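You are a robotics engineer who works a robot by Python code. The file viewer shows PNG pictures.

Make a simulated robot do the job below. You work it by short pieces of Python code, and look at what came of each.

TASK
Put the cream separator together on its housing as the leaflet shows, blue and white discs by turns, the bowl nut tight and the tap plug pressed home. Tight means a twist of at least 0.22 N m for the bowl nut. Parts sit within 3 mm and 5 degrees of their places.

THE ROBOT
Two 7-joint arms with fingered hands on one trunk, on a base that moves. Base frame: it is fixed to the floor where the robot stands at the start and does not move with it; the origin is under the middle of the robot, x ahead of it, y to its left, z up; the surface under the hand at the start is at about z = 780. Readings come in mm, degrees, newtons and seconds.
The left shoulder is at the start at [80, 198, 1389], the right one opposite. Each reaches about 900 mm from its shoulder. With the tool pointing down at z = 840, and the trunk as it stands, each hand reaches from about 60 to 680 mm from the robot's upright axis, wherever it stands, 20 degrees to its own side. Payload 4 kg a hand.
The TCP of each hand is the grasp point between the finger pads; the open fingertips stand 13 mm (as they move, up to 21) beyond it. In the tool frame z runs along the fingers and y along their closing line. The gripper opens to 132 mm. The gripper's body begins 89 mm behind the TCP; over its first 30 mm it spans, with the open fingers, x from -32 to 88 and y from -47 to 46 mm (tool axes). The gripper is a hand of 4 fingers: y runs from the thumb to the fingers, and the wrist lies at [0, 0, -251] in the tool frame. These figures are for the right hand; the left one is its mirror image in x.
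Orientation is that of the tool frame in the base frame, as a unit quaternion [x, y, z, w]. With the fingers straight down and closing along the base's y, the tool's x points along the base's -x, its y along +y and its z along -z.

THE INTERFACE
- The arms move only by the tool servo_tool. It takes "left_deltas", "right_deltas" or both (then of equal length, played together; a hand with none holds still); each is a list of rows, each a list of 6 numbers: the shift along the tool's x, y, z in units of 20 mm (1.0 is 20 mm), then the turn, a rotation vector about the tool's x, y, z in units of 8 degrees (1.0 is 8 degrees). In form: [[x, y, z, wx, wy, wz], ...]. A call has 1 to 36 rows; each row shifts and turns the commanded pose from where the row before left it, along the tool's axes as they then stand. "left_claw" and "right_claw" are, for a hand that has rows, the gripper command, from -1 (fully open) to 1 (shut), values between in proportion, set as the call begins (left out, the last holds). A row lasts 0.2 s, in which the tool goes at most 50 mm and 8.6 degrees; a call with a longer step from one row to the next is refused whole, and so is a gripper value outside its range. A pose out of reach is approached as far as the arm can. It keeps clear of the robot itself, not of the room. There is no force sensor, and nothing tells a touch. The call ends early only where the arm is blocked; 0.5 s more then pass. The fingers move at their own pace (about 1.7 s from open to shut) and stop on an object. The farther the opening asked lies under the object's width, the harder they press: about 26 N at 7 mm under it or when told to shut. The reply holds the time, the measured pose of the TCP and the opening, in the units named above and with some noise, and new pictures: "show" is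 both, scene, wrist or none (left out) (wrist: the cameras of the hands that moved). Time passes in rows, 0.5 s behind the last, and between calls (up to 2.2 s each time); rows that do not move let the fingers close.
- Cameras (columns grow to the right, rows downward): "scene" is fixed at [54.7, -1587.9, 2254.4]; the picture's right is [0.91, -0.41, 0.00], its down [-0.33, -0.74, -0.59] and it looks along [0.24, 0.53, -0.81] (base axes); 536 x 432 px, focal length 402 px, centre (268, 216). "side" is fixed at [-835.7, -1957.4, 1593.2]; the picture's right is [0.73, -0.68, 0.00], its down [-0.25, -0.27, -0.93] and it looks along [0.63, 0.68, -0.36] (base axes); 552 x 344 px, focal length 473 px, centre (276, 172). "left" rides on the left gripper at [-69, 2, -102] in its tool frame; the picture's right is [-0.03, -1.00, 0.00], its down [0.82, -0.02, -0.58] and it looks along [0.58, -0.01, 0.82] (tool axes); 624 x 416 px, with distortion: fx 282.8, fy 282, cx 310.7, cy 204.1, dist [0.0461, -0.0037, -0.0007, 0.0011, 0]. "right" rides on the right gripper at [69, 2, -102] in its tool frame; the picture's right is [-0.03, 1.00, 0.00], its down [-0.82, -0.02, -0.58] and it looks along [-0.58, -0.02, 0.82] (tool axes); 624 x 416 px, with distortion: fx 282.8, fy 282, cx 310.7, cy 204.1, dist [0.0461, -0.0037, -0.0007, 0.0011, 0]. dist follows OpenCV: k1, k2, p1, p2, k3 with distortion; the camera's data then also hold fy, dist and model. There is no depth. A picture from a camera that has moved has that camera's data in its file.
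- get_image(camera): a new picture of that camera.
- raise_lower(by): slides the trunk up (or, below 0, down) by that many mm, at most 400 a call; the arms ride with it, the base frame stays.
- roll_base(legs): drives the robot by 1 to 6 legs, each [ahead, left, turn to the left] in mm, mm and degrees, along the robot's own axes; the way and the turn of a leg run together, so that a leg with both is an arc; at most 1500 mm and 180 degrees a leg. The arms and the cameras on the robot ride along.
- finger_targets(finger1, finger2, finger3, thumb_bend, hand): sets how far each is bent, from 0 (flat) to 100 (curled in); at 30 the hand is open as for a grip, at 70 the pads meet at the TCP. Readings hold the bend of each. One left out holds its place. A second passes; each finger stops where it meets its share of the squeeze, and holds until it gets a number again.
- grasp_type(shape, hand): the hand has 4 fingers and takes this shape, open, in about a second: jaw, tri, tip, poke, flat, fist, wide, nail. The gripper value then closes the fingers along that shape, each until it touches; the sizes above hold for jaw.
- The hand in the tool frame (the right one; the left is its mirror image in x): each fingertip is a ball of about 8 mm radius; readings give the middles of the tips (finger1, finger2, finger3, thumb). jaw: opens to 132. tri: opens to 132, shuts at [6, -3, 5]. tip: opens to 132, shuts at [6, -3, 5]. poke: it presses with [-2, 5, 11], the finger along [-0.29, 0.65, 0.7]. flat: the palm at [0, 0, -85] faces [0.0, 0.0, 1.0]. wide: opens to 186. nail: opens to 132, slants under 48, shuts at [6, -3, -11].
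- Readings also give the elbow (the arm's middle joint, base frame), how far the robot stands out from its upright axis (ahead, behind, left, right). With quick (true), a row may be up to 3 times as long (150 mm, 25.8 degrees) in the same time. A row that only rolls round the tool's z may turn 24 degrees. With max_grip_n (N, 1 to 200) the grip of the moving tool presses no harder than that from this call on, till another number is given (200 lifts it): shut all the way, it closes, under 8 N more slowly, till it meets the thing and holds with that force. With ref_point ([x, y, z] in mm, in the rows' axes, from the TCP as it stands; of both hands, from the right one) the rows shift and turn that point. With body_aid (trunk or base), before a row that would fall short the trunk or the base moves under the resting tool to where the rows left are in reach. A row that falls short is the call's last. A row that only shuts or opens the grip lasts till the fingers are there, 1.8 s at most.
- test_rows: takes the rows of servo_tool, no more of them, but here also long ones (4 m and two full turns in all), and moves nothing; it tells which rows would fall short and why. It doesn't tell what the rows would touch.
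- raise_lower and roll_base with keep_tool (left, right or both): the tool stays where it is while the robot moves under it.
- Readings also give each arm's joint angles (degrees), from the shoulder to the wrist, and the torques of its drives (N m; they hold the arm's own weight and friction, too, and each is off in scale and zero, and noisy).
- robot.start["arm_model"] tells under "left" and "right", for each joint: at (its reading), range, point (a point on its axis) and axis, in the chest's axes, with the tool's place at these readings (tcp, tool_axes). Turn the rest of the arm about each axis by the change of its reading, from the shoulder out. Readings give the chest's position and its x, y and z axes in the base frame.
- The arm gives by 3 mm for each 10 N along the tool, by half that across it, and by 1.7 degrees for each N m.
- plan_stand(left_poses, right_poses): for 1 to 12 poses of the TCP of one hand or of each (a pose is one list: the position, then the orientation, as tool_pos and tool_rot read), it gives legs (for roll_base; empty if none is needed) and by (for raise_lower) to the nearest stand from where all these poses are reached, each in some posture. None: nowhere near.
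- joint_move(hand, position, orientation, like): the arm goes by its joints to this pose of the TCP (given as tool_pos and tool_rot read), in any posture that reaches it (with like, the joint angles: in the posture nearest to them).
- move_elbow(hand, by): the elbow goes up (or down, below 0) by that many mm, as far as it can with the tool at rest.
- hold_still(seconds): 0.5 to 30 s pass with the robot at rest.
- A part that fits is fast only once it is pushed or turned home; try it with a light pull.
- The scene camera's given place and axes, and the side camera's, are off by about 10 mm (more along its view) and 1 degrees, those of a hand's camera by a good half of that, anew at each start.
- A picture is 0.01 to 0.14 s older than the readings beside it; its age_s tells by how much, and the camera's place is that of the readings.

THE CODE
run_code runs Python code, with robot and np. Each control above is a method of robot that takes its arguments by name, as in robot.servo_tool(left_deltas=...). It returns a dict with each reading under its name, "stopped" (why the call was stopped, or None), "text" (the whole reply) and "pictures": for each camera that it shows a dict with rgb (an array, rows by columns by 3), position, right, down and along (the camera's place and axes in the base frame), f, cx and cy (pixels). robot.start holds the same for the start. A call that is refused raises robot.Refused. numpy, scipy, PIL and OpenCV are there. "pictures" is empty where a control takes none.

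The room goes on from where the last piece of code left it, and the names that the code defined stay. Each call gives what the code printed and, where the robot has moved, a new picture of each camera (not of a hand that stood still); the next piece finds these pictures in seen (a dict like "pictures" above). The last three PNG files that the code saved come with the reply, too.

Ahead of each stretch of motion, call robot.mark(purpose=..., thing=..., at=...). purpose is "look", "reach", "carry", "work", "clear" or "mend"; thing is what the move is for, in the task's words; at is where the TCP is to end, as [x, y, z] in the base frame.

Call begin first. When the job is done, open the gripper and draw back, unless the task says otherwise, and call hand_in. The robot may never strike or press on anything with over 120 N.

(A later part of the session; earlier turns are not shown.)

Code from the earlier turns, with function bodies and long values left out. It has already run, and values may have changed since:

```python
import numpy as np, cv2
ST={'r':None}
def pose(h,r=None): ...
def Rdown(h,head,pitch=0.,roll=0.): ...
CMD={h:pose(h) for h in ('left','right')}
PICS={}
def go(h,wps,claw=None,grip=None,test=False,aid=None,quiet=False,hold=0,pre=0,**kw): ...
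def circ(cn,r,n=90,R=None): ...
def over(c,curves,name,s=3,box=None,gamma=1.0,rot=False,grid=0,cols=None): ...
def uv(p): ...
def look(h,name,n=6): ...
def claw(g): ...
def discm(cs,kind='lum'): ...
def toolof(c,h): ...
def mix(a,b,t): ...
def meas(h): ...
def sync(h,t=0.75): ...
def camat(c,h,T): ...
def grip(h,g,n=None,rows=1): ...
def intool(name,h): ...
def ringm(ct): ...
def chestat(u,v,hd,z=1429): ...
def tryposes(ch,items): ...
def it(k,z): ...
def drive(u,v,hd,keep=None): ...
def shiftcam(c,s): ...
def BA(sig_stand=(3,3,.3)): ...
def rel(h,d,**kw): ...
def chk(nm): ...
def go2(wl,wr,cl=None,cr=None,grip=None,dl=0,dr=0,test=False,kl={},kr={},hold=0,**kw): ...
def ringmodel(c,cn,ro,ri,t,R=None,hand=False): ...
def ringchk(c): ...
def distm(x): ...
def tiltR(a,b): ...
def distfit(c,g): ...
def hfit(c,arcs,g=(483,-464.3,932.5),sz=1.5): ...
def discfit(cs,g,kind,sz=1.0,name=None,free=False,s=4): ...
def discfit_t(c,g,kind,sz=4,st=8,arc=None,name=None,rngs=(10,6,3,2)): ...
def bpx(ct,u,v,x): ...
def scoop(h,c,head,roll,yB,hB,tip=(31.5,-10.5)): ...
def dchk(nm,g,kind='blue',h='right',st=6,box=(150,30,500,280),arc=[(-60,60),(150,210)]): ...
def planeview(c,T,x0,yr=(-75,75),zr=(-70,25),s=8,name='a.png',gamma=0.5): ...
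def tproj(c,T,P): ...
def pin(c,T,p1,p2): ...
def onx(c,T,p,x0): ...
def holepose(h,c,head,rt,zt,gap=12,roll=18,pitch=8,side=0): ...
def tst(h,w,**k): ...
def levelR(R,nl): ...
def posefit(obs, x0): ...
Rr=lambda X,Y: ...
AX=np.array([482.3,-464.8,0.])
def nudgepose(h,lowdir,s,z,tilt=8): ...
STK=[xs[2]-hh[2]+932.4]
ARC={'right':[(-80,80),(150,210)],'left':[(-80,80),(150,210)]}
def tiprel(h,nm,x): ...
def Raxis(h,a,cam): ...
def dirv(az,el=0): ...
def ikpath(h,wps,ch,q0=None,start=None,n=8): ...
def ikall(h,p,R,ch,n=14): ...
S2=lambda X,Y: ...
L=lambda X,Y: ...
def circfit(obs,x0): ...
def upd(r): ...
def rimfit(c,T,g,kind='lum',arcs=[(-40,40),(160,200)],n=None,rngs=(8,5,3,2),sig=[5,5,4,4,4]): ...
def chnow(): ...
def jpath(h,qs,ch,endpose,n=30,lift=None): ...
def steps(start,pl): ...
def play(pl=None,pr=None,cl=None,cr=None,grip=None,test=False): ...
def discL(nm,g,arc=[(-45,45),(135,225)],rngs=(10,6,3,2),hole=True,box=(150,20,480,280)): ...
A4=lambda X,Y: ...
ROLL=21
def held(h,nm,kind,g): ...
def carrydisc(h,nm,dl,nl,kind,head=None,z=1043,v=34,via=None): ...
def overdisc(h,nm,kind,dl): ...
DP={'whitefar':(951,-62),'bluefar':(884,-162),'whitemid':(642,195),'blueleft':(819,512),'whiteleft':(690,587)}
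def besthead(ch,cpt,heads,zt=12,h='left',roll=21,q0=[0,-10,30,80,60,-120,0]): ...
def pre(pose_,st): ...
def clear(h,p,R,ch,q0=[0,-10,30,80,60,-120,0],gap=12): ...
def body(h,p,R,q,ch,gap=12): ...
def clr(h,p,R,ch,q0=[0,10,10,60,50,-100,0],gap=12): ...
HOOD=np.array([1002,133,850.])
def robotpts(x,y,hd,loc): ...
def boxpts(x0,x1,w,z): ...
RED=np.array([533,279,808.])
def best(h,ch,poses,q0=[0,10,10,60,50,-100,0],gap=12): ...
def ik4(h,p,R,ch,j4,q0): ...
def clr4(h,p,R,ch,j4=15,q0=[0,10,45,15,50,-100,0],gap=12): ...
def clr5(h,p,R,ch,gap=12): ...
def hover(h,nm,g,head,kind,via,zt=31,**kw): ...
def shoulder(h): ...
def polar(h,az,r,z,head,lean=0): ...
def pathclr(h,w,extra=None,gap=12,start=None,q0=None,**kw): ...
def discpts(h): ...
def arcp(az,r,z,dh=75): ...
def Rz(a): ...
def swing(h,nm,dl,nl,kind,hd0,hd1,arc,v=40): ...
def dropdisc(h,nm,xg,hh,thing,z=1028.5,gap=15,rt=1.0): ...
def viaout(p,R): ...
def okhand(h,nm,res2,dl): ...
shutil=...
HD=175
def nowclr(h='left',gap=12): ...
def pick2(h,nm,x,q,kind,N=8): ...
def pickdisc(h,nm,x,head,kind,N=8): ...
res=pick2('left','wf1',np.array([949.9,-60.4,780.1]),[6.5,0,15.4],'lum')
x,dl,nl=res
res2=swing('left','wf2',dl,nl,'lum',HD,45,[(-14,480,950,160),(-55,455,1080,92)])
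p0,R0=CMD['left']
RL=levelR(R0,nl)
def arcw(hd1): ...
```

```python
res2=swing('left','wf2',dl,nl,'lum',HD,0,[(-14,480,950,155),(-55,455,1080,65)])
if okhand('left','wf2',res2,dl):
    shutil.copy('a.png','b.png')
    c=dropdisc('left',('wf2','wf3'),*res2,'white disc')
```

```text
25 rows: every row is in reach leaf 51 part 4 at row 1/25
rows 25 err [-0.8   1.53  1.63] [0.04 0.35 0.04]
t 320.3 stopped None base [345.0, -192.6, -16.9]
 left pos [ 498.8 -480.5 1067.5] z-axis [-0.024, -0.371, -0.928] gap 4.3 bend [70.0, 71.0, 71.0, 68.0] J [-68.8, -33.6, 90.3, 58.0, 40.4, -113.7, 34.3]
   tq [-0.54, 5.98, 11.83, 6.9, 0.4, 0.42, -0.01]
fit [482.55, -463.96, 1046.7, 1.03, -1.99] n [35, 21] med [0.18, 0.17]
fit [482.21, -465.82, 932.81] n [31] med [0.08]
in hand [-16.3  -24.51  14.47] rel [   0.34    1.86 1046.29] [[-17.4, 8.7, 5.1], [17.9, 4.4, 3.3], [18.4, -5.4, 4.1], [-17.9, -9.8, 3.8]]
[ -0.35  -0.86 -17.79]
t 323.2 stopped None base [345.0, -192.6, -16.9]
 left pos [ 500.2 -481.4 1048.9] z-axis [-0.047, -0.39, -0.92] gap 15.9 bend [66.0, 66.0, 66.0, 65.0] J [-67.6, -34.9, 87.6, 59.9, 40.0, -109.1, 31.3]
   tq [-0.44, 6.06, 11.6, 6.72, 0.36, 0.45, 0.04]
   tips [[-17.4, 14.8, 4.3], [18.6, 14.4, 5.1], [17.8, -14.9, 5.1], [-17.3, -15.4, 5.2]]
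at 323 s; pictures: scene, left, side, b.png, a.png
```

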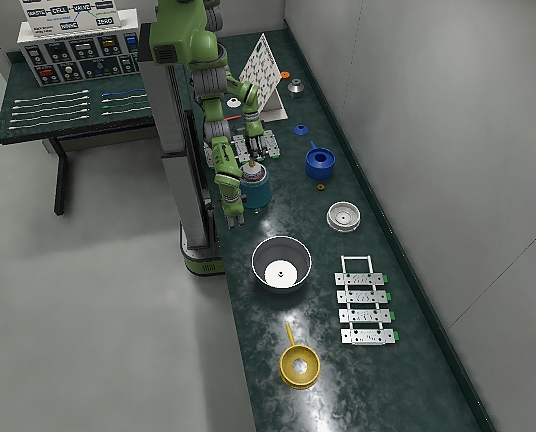

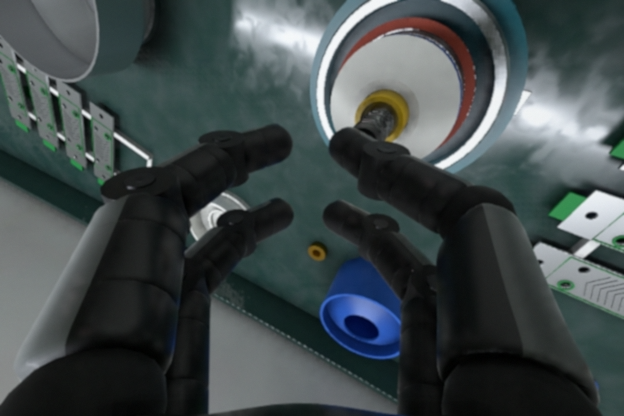

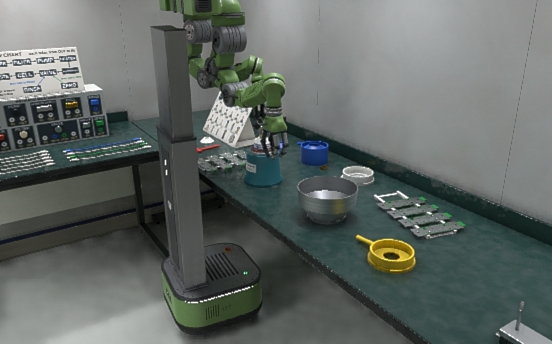

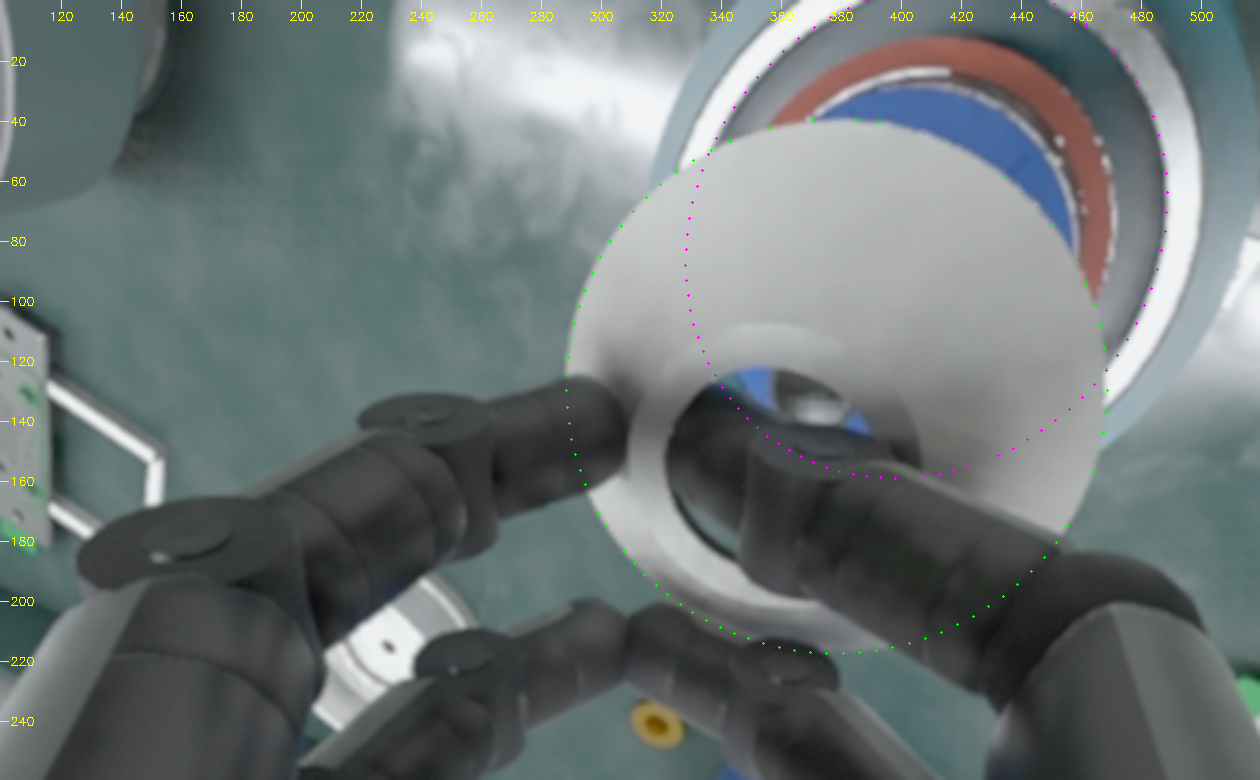

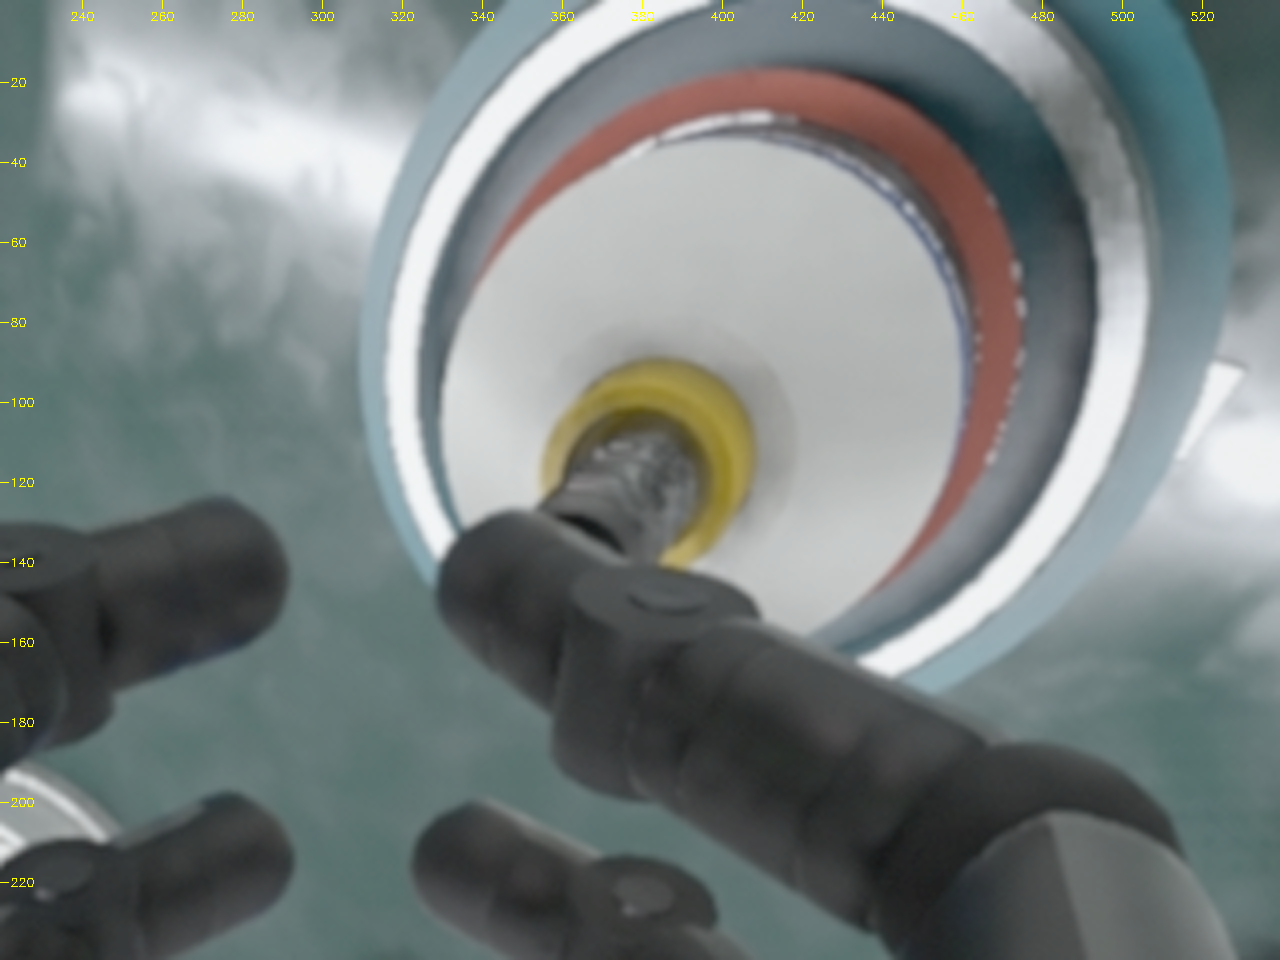

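```python
hh=hfit(c,[(0,360)]);xs=discfit_t(c,hh+[0,0,29],'lum',st=3,sz=3,arc=[(0,360)]);STK.append(xs[2]-hh[2]+932.4);print(np.round(STK,1),xs[:2]-hh[:2])
print(sync('left',0.5))
g=np.array([884,-162,780.5]);HD=82
p0,R0=CMD['left']
def viaout(p,R): return [(p0+[0,0,24],R0),(np.array([720,-370,1050.]),Rdown('left',45,5,-21)),(p+[-10,-25,120],R)]
p,R=holepose('left',g,HD,5,12,roll=ROLL)
print(pathclr('left',viaout(p,R)+[(p+[0,0,50],R),(p,R)],blend=70))
x=hover('left','bf1',g,HD,'blue',viaout,blend=70);print(nowclr())
if x is not None and nowclr()[0]>28 and np.abs(tiprel('left','bf1',x)[:2]).max()<7:
    res=pickdisc('left','bf1',x,HD,'blue')
```

```text
fit [481.74, -465.25, 932.43] n [48] med [0.07]
fit [482.08, -466.03, 962.82, -0.89, -1.44] n [54, 36] med [0.16, 0.45]
[939.7 945.1 948.3 954.3 957.5 962.8] [ 0.35 -0.78]
(array([0.07, 1.47, 1.96]), array([-0.09, -0.15,  0.11]))
leaf 68 part 4 at row 18/18
19 rows: every row is in reach
rows 18 err [0.13 1.89 0.48] [-0.49  0.29 -0.16]
t 327.4 stopped None base [345.0, -192.6, -16.9]
 left pos [ 896.2 -144.5  823.2] z-axis [0.362, 0.022, -0.932] gap 11.7 bend [67.0, 67.0, 66.0, 67.0] J [-3.8, -25.3, 59.5, 47.1, 10.5, -73.1, 35.3]
   tq [-0.92, 5.48, 10.48, 6.98, 0.04, 0.47, 0.04]
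fit [883.76, -160.3, 780.0, 0.68, -0.2] n [43, 32] med [0.1, 0.17]
tips radial [25.31 41.59 33.93  1.84] height [40.71 43.7  34.63 30.14] TCP [ 896.12 -146.53  821.93]
[-1.33 -1.27 30.14]
(np.float64(66.56173527896024), np.float64(5.0))
fit [884.14, -159.91, 780.57, 0.78, 0.29] n [44, 25] med [0.12, 0.2]
thumb r,side,z [ 6.64 -1.15 14.78]
fit [882.71, -160.34, 780.19, 0.7, 0.32] n [44, 24] med [0.15, 0.25]
closed [ 8.87 -0.52 15.4 ]
at 331 s; pictures: scene, left, side, a.png
```

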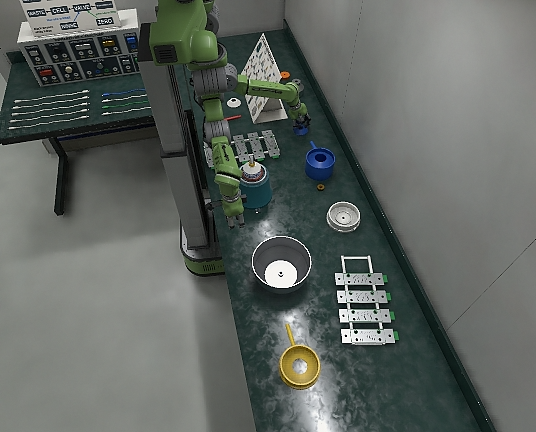

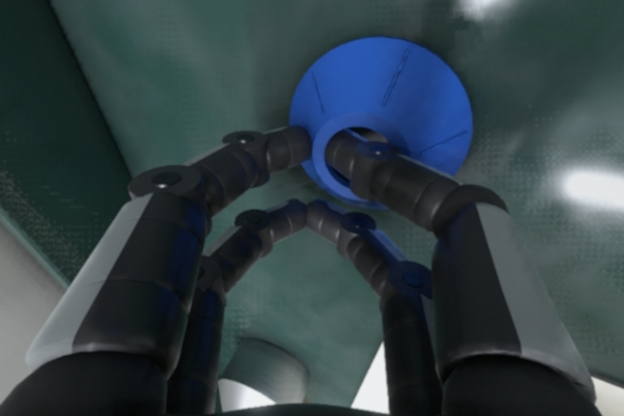

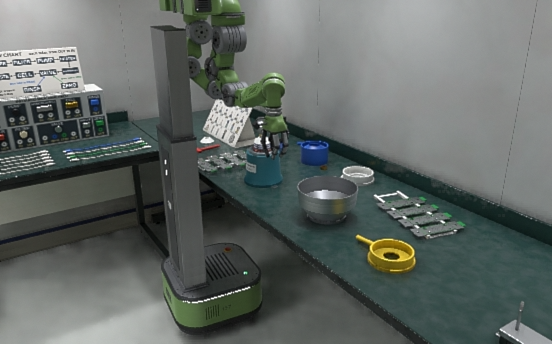

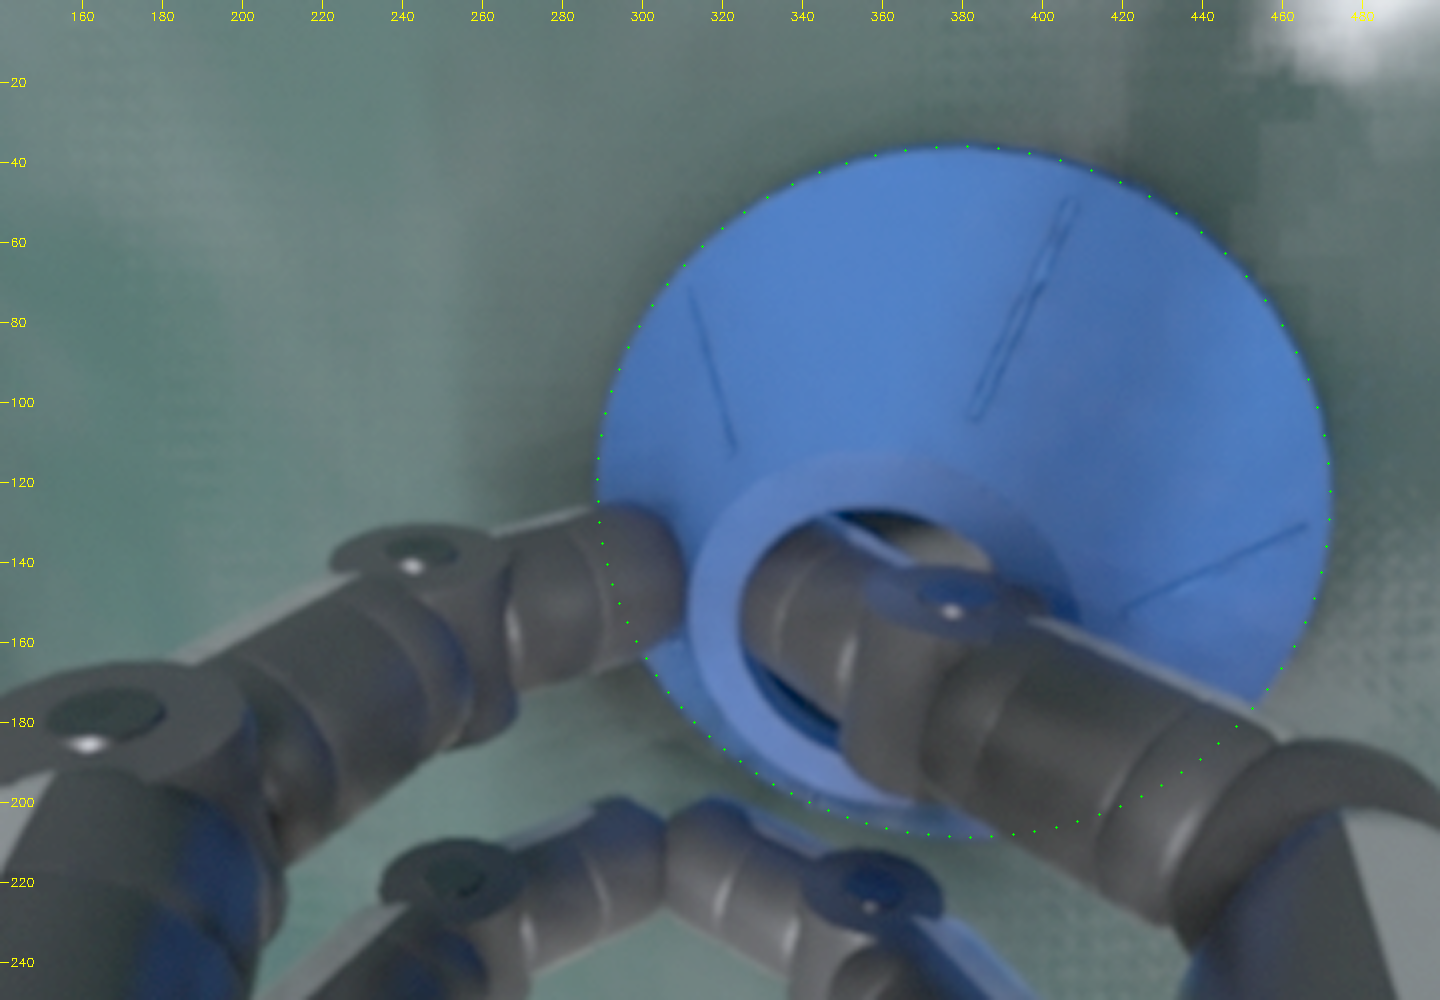

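```python
print(ST['r']['left_fingertips'])
robot.mark(purpose='carry',thing='blue disc',at=[500,-481,1050])
p0,R0=CMD['left'];r=go('left',[(p0+[0,0,24],R0,8)],quiet=True)
res=held('left','bf14','blue',np.array([882.7,-160.3,802.]));shutil.copy('a.png','c.png')
x,dl,nl=res
if dl[2]<15.6 and x[2]>792:
    print(sync('left',0.3))
    res2=swing('left','bf2',dl,nl,'blue',HD,0,[(-24,425,950,75),(-55,440,1080,38)])
    if okhand('left','bf2',res2,dl):
        shutil.copy('a.png','b.png')
        c=dropdisc('left',('bf2','bf3'),*res2,'blue disc')
```

```text
[[-18.1, 5.7, 5.3], [17.6, 5.7, 4.2], [18.1, -5.2, 5.2], [-17.3, -11.5, 3.5]]
fit [881.56, -159.16, 799.08, 2.07, 0.77] n [44, 25] med [0.16, 0.25]
in hand [-17.28 -25.48  15.58] [ 0.05  0.37 -0.93] tips r [25.14 41.87 37.65  8.59] z [21.13 23.78 18.8  14.99] [[-18.1, 5.7, 5.3], [17.6, 5.7, 4.2], [18.1, -5.2, 5.2], [-18.0, -12.0, 4.8]]
(array([-1.28, -0.31, -1.81]), array([-0.37,  0.22, -0.18]))
19 rows: left hand would fall short: row 19 (row 19: the arm would meet the other arm; short by 6.0 mm and 1.0 degrees; the last pose is in reach with the trunk moved by  leaf 71 part 5 at row 1/19
at 332 s; pictures: scene, left, side, a.png, c.png
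```

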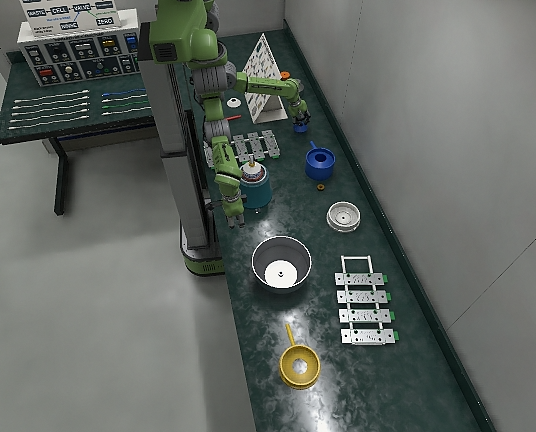

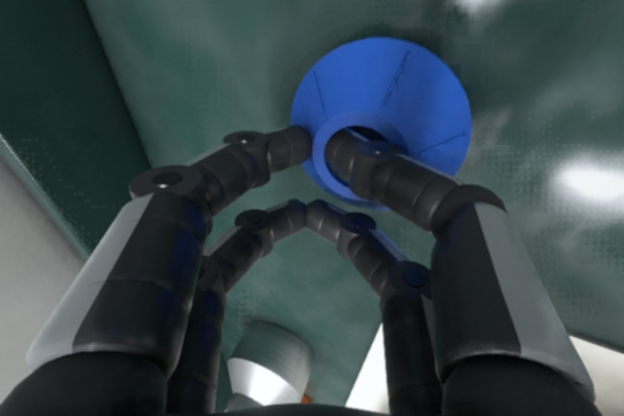

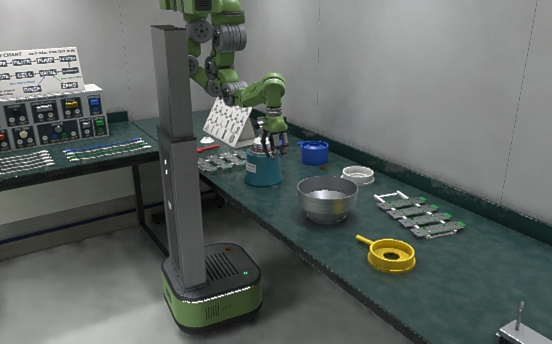

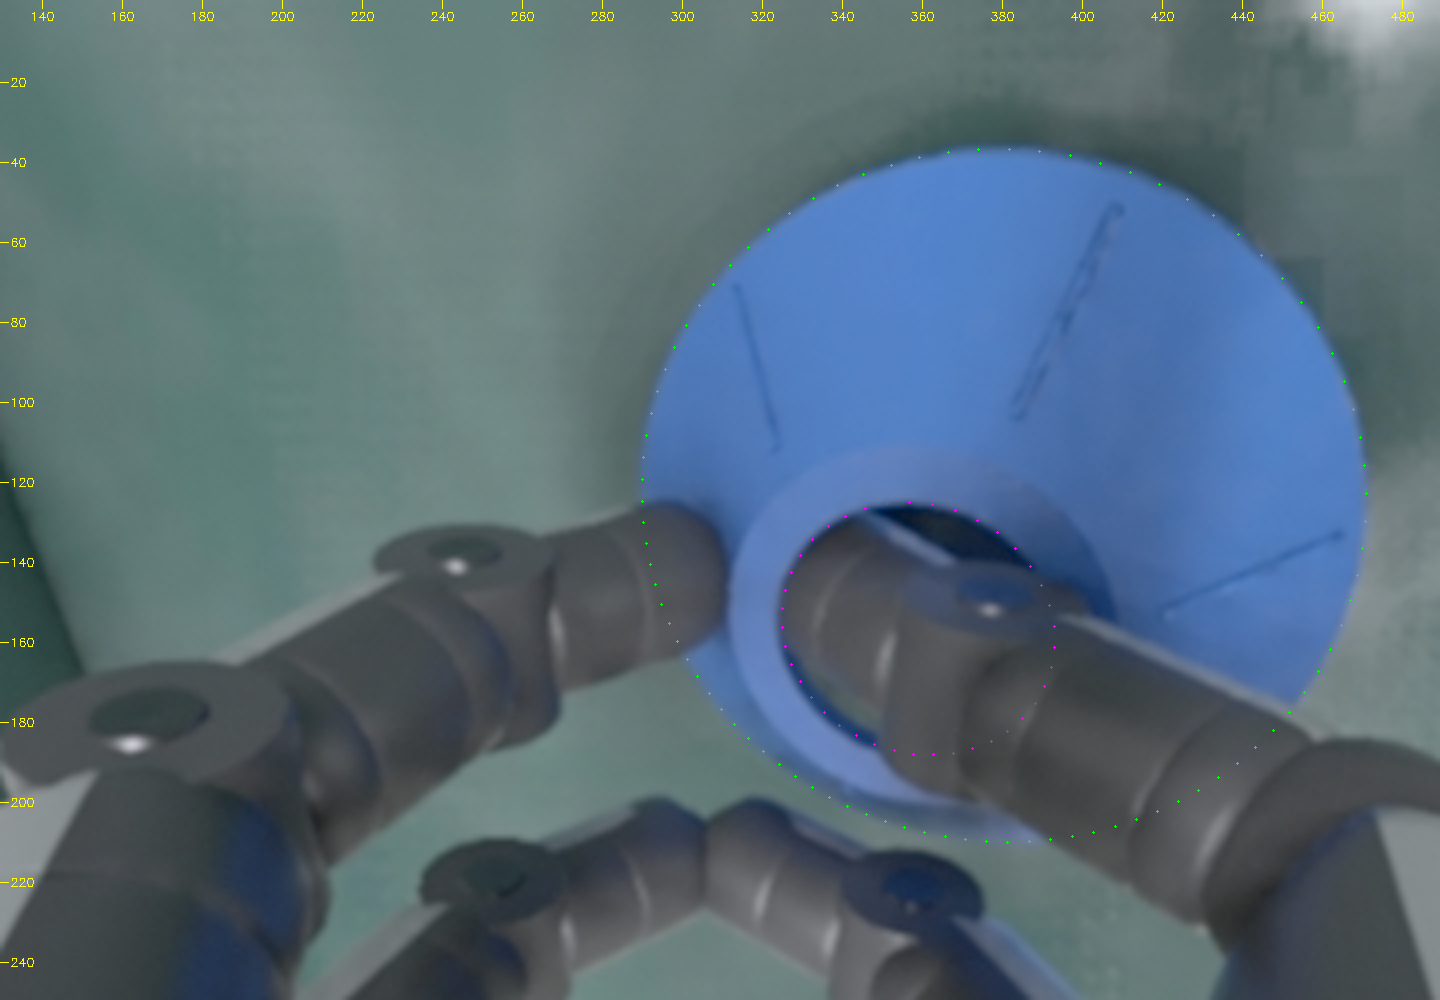

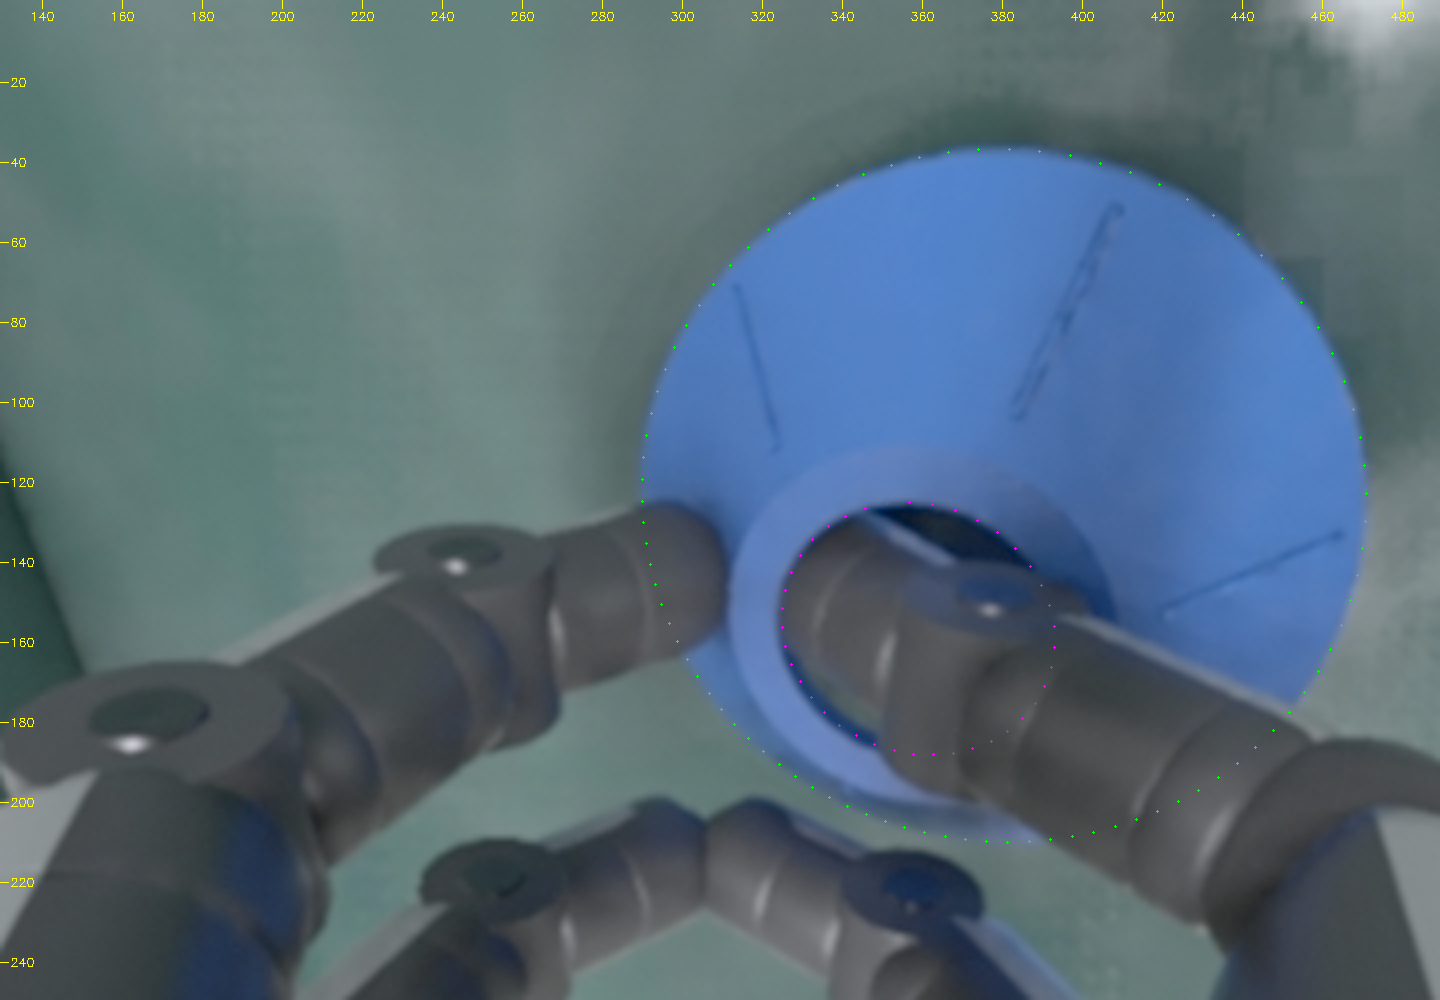

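```python
res2=swing('left','bf2',dl,nl,'blue',HD,-20,[(-24,425,950,70),(-55,440,1080,25)])
if okhand('left','bf2',res2,dl):
    shutil.copy('a.png','b.png')
    c=dropdisc('left',('bf2','bf3'),*res2,'blue disc')
```

```text
19 rows: every row is in reach leaf 70 part 5 at row 1/19
rows 19 err [ 1.89 -1.64 -2.24] [-0.04  0.11 -0.06]
t 336.2 stopped None base [345.0, -192.6, -16.9]
 left pos [ 493.3 -488.7 1065.5] z-axis [-0.09, -0.366, -0.926] gap 3.5 bend [71.0, 71.0, 71.0, 67.0] J [-67.3, -29.2, 86.1, 58.8, 45.9, -116.0, 14.3]
   tq [-0.12, 6.32, 11.63, 6.76, 0.47, 0.4, 0.02]
fit [485.11, -466.9, 1036.79, 5.22, -1.22] n [38, 15] med [0.4, 0.35]
fit [481.39, -465.86, 930.95] n [27] med [0.08]
in hand [-16.42 -26.78  19.05] rel [   3.71   -1.04 1038.23] [[-17.5, 6.5, 5.6], [17.6, 5.7, 4.2], [18.1, -5.2, 5.2], [-18.0, -12.0, 4.8]]
[-3.35  1.97 -9.73]
t 338.5 stopped None base [345.0, -192.6, -16.9]
 left pos [ 489.  -481.3 1061.2] z-axis [-0.113, -0.447, -0.887] gap 15.0 bend [66.0, 66.0, 66.0, 66.0] J [-66.4, -35.4, 83.6, 67.0, 44.2, -108.4, 9.6]
   tq [-0.68, 5.97, 11.26, 6.23, 0.43, 0.59, 0.06]
   tips [[-18.3, 15.8, 4.9], [18.6, 15.4, 4.4], [18.3, -15.2, 4.5], [-19.4, -15.5, 5.5]]
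at 339 s; pictures: scene, left, side, b.png, a.png
```

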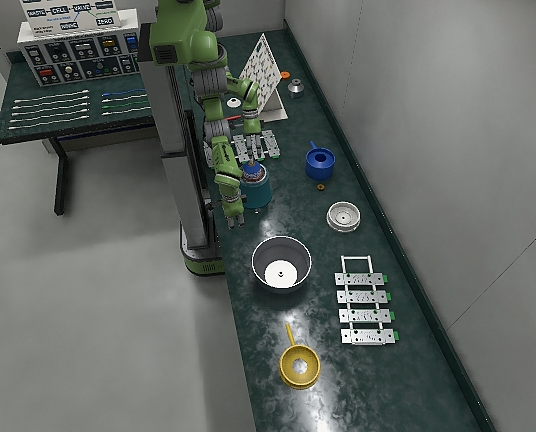

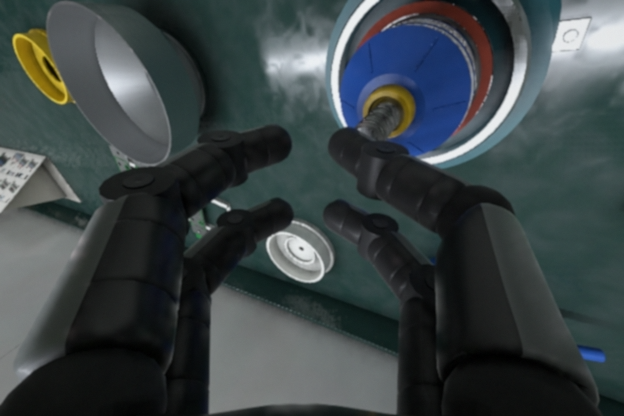

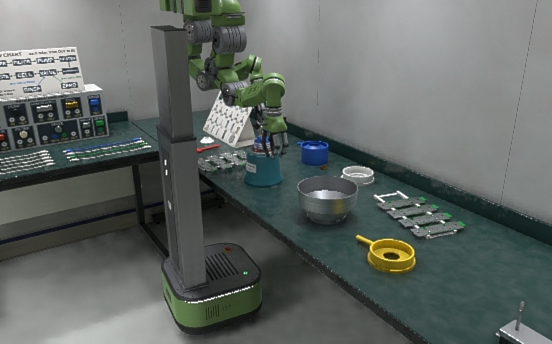

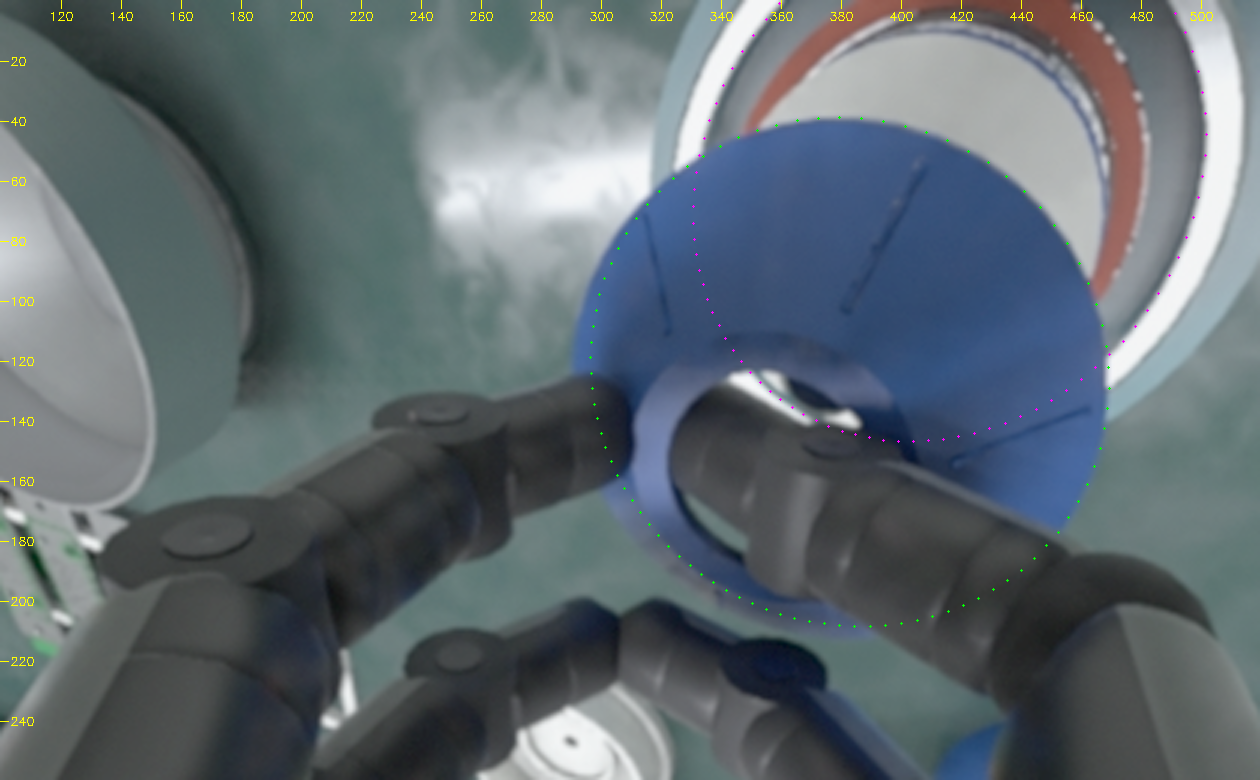

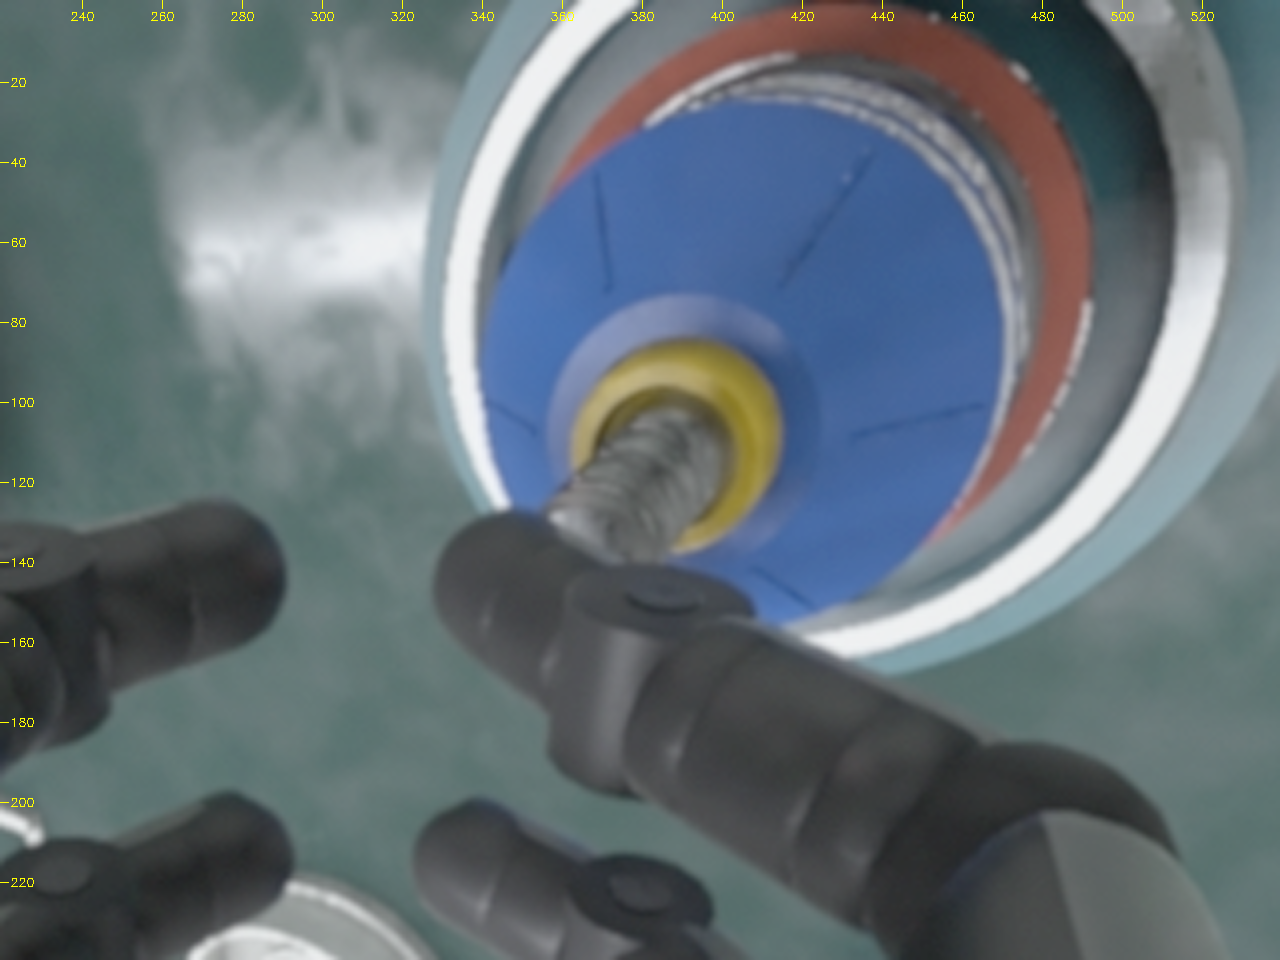

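```python
hh=hfit(c,[(0,360)]);xs=discfit_t(c,hh+[0,0,34],'blue',st=3,sz=3,arc=[(0,360)]);STK.append(xs[2]-hh[2]+932.4);print(np.round(STK,1),xs[:2]-hh[:2])
for st in [(340,-55,-10),(345,-70,-10),(335,-40,-12)]:
    chh=chestat(*st,z=1430);print(st)
    print('    hood',best('left',chh,[(hd,(HOOD,Rdown('left',hd))) for hd in (80,)],gap=50),' red',best('left',chh,[(hd,(RED,Rdown('left',hd))) for hd in (60,)],gap=50))
    print('    wm',[(hd,'%.0f(%d) %s'%((lambda b:(b[0],b[1],b[2].round().astype(int).tolist()))(clr('left',*holepose('left',list(DP['whitemid'])+[780],hd,5,12,roll=21),chh)))) for hd in (-30,0,30,60)])
    print('    vert',best('left',chh,[(z,(AX+[0,0,z],Rdown('left',0))) for z in (1115,)],q0=[-60,0,40,60,50,-120,0]))
```

```text
fit [481.33, -465.33, 931.63] n [43] med [0.08]
fit [481.6, -466.73, 965.21, -0.31, -0.78] n [58, 36] med [0.21, 0.24]
[939.7 945.1 948.3 954.3 957.5 962.8 966. ] [ 0.27 -1.4 ]
(340, -55, -10)
    hood 52(4) 80 j1 31 j4 32  red 144(9) 60 j1 95 j4 98
    wm [(-30, '34(9) [68, -10, 8, 87, 58, -133, -118]'), (0, '33(9) [74, -13, 9, 90, 59, -124, -101]'), (30, '27(9) [79, -18, 9, 94, 57, -111, -84]'), (60, '32(9) [81, -25, 10, 99, 50, -95, -66]')]
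    vert 362(2) 1115 j1 -67 j4 25
(345, -70, -10)
    hood 53(4) 80 j1 32 j4 32  red 144(9) 60 j1 97 j4 96
    wm [(-30, '34(9) [70, -8, 8, 85, 58, -133, -120]'), (0, '33(9) [77, -12, 12, 86, 59, -124, -102]'), (30, '27(9) [81, -17, 10, 91, 57, -112, -85]'), (60, '32(9) [84, -23, 9, 97, 51, -97, -67]')]
    vert 359(2) 1115 j1 -67 j4 26
(335, -40, -12)
    hood 48(4) 80 j1 32 j4 35  red 144(9) 60 j1 97 j4 100
    wm [(-30, '34(9) [69, -11, 8, 89, 58, -132, -117]'), (0, '33(9) [76, -15, 10, 91, 59, -123, -100]'), (30, '27(9) [81, -20, 10, 95, 56, -110, -84]'), (60, '32(9) [83, -26, 9, 100, 50, -94, -65]')]
    vert 361(2) 1115 j1 -65 j4 25
at 339 s; pictures: none, as the robot has not moved
```

```python
print(sync('left',0.5))
p0,R0=CMD['left'];SF=(275,-80,-10)
robot.mark(purpose='reach',thing='white disc',at=[660,180,803])
pl_=pre((np.array([590,-250,1060.]),Rdown('left',-5,5,-21)),SF);print(pl_[0],uv(pl_[0]))
w=[(p0+[0,0,22],R0),pl_]
t=tst('left',w,blend=30);print(t,pathclr('left',w,blend=30))
if 'every row' in t:
    r=go('left',w,blend=30,claw=claw(12))
    r=drive(*SF)
    g=np.array(list(DP['whitemid'])+[780.5])
    for HD in (0,20,40):
        p,R=holepose('left',g,HD,5,12,roll=ROLL)
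        via=lambda p,R:[(polar('left',-10,285,990,0)[0],Rdown('left',HD*0.7,5,-21)),(p+[-5,-15,110],R)]
        w=via(p,R)+[(p+[0,0,45],R),(p,R)]
        print(HD,tst('left',w,blend=70),pathclr('left',w,discpts('left'),blend=70))
```

```text
(array([0.81, 0.95, 0.52]), array([ 0.05,  0.33, -0.06]))
[ 687.97 -287.32 1060.  ] [ 730.15 -150.77 1060.  ]
9 rows: every row is in reach leaf 216 part 9 at row 9/9
rows 9 err [ 0.93 -0.98  0.2 ] [-0.18  0.14 -0.19]
t 340.7 stopped None base [345.0, -192.6, -16.9]
 left pos [ 688.9 -288.3 1060.2] z-axis [0.072, -0.363, -0.929] gap 12.0 bend [67.0, 66.0, 67.0, 66.0] J [-24.3, -60.3, 88.3, 87.9, 54.9, -121.4, -5.1]
   tq [-0.89, 1.18, 9.83, 6.31, 0.4, 0.4, 0.05]
leg [-105.44805981628588, 28.935206995638634, -4.100000000000001]
t 342.5 stopped None base [248.9, -131.7, -21.3]
 left pos [ 585.6 -246.3 1062.7] z-axis [0.049, -0.366, -0.929] gap 12.0 bend [67.0, 66.0, 67.0, 66.0] J [-24.4, -60.4, 88.2, 88.1, 54.7, -121.4, -5.1]
   tq [-0.16, 1.53, 10.1, 6.2, 0.52, 0.49, 0.0]
 right pos [ 163.6 -670.1 1021.5] z-axis [0.006, -0.001, -1.0] gap 13.4 bend [65.0, 66.0, 65.0, 66.0] J [84.6, -39.5, 87.9, 63.1, 58.4, -145.5, -127.2]
   tq [-1.05, 6.45, 10.45, 6.99, 0.06, -0.02, -0.02]
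wanted [ 254.68 -131.  ] -21.0
0 15 rows: every row is in reach leaf 33 part 9 at row 15/15
20 15 rows: every row is in reach leaf 28 part 9 at row 15/15
40 15 rows: every row is in reach leaf 28 part 9 at row 15/15
at 343 s; pictures: scene, right, left, side
```

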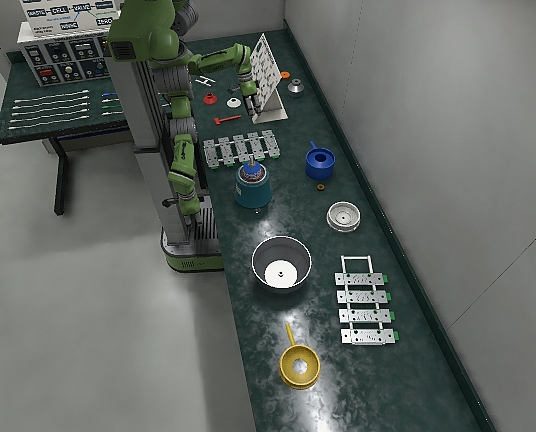

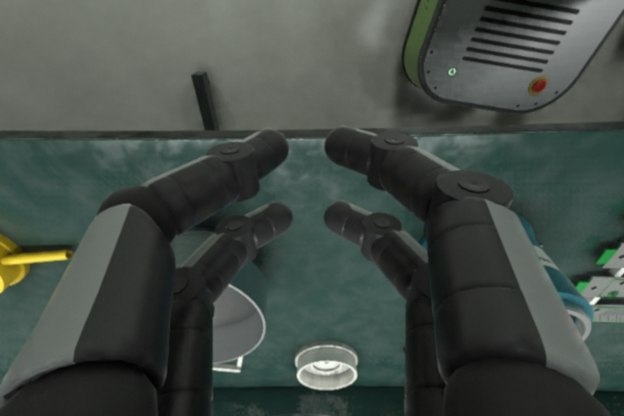

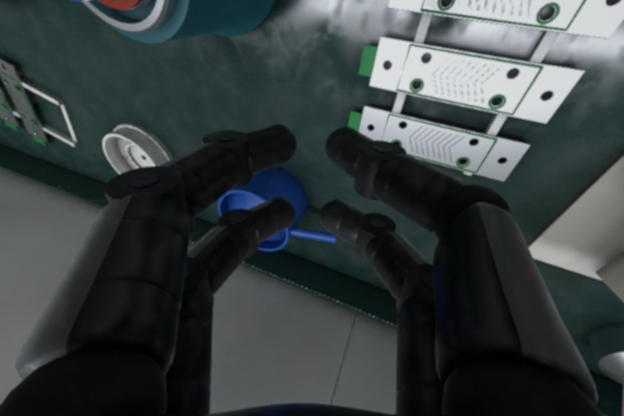

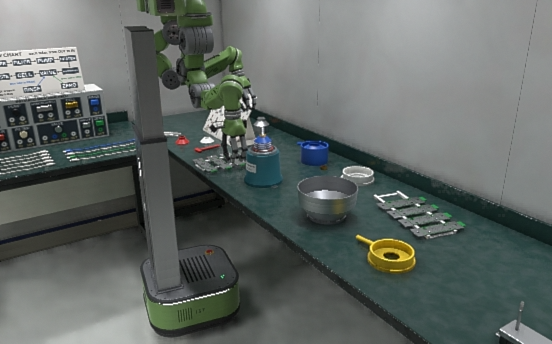

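```python
HD=0; g=np.array(list(DP['whitemid'])+[780.5])
x=hover('left','wm1',g,HD,'lum',lambda p,R:[(polar('left',-10,285,990,0)[0],Rdown('left',0,5,-21)),(p+[-5,-15,110],R)],blend=70)
print(x)
```

```text
16 rows: every row is in reach
!! ["stopped in row 5 (left hand): the arm was blocked (arm near the robot's body); the commanded pose is now the measured one"]
STOPPED t: 344.7
left_tool_pos: [619.5, -162.9, 1032.2]
left_tool_rot: [0.981, -0.034, 0.036, 0.187]
left_finger_gap: 12.1
left_shape: jaw
left_bend: [67.0, 66.0, 67.0, 66.0]
left_fingertips: [[-17.9, 12.5, 5.0], [18.2, 13.4, 5.1], [17.3, -14.2, 4.8], [-17.5, -13.7, 4.6]]
left_joint angles: [-3.2, -65.5, 82.6, 94.1, 60.3, -121.8, -23.1]
left_joint torques: [-1.03, -0.72, 8.8, 6.88, 0.49, 0.5, 0.09]
left_elbow: [335.9, 53.7, 1190.6]
right_tool_pos: [165.0, -672.3, 1020.4]
right_tool_rot: [0.087, 0.996, 0.002, 0.001]
right_finger_gap: 13.4
right_shape: jaw
right_bend: [65.0, 66.0, 65.0, 66.0]
right_fingertips: [[18.2, 14.8, 6.1], [-18.4, 14.5, 4.5], [-18.2, -15.4, 6.4], [17.6, -15.1, 6.1]]
right_joint angles: [84.6, -39.5, 87.9, 63.1, 58.3, -145.5, -127.2]
right_joint torques: [-0.27, 5.98, 10.52, 6.87, 0.01, -0.1, -0.05]
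right_elbow: [245.1, -386.6, 1193.0]
left joints allow a turn about the tool's z of: [180.0, -190.0]
trunk travel left (down, up): [-818.0, 22.0]
robot x, y, heading: [249.3, -131.9, -21.3]
stands out: [391.0, 275.0, 275.0, 598.0]
chest position: [253.8, -133.3, 1408.2]
chest axes: [[0.9339, -0.3576, -0.0004], [0.3576, 0.9339, 0.0008], [0.0001, -0.0009, 1.0]]
stopped in row 5 (left hand): the arm was blocked (arm near the robot's body); the commanded pose is now the measured one
rows 15 err [0. 0. 0.] [0. 0. 0.]
t 344.7 stopped stopped in row 5 (left hand): the arm was blocked (arm near the robot's body); the commanded pose is now the measured one base [249.3, -131.9, -21.3]
 left pos [ 619.5 -162.9 1032.2] z-axis [0.058, -0.369, -0.927] gap 12.1 bend [67.0, 66.0, 67.0, 66.0] J [-3.2, -65.5, 82.6, 94.1, 60.3, -121.8, -23.1]
   tq [-1.03, -0.72, 8.8, 6.88, 0.49, 0.5, 0.09]
fit [642.0, 195.0, 780.5, 0.0, 0.0] n [0, 0] med [None, None]
tips radial [373.43 374.16 348.37 348.86] height [250.75 253.96 244.15 241.64] TCP [ 620.96 -163.85 1032.83]
[348.78  -7.1  241.64]
[642.  195.  780.5   0.    0. ]
at 345 s; pictures: scene, right, left, side, a.png
```

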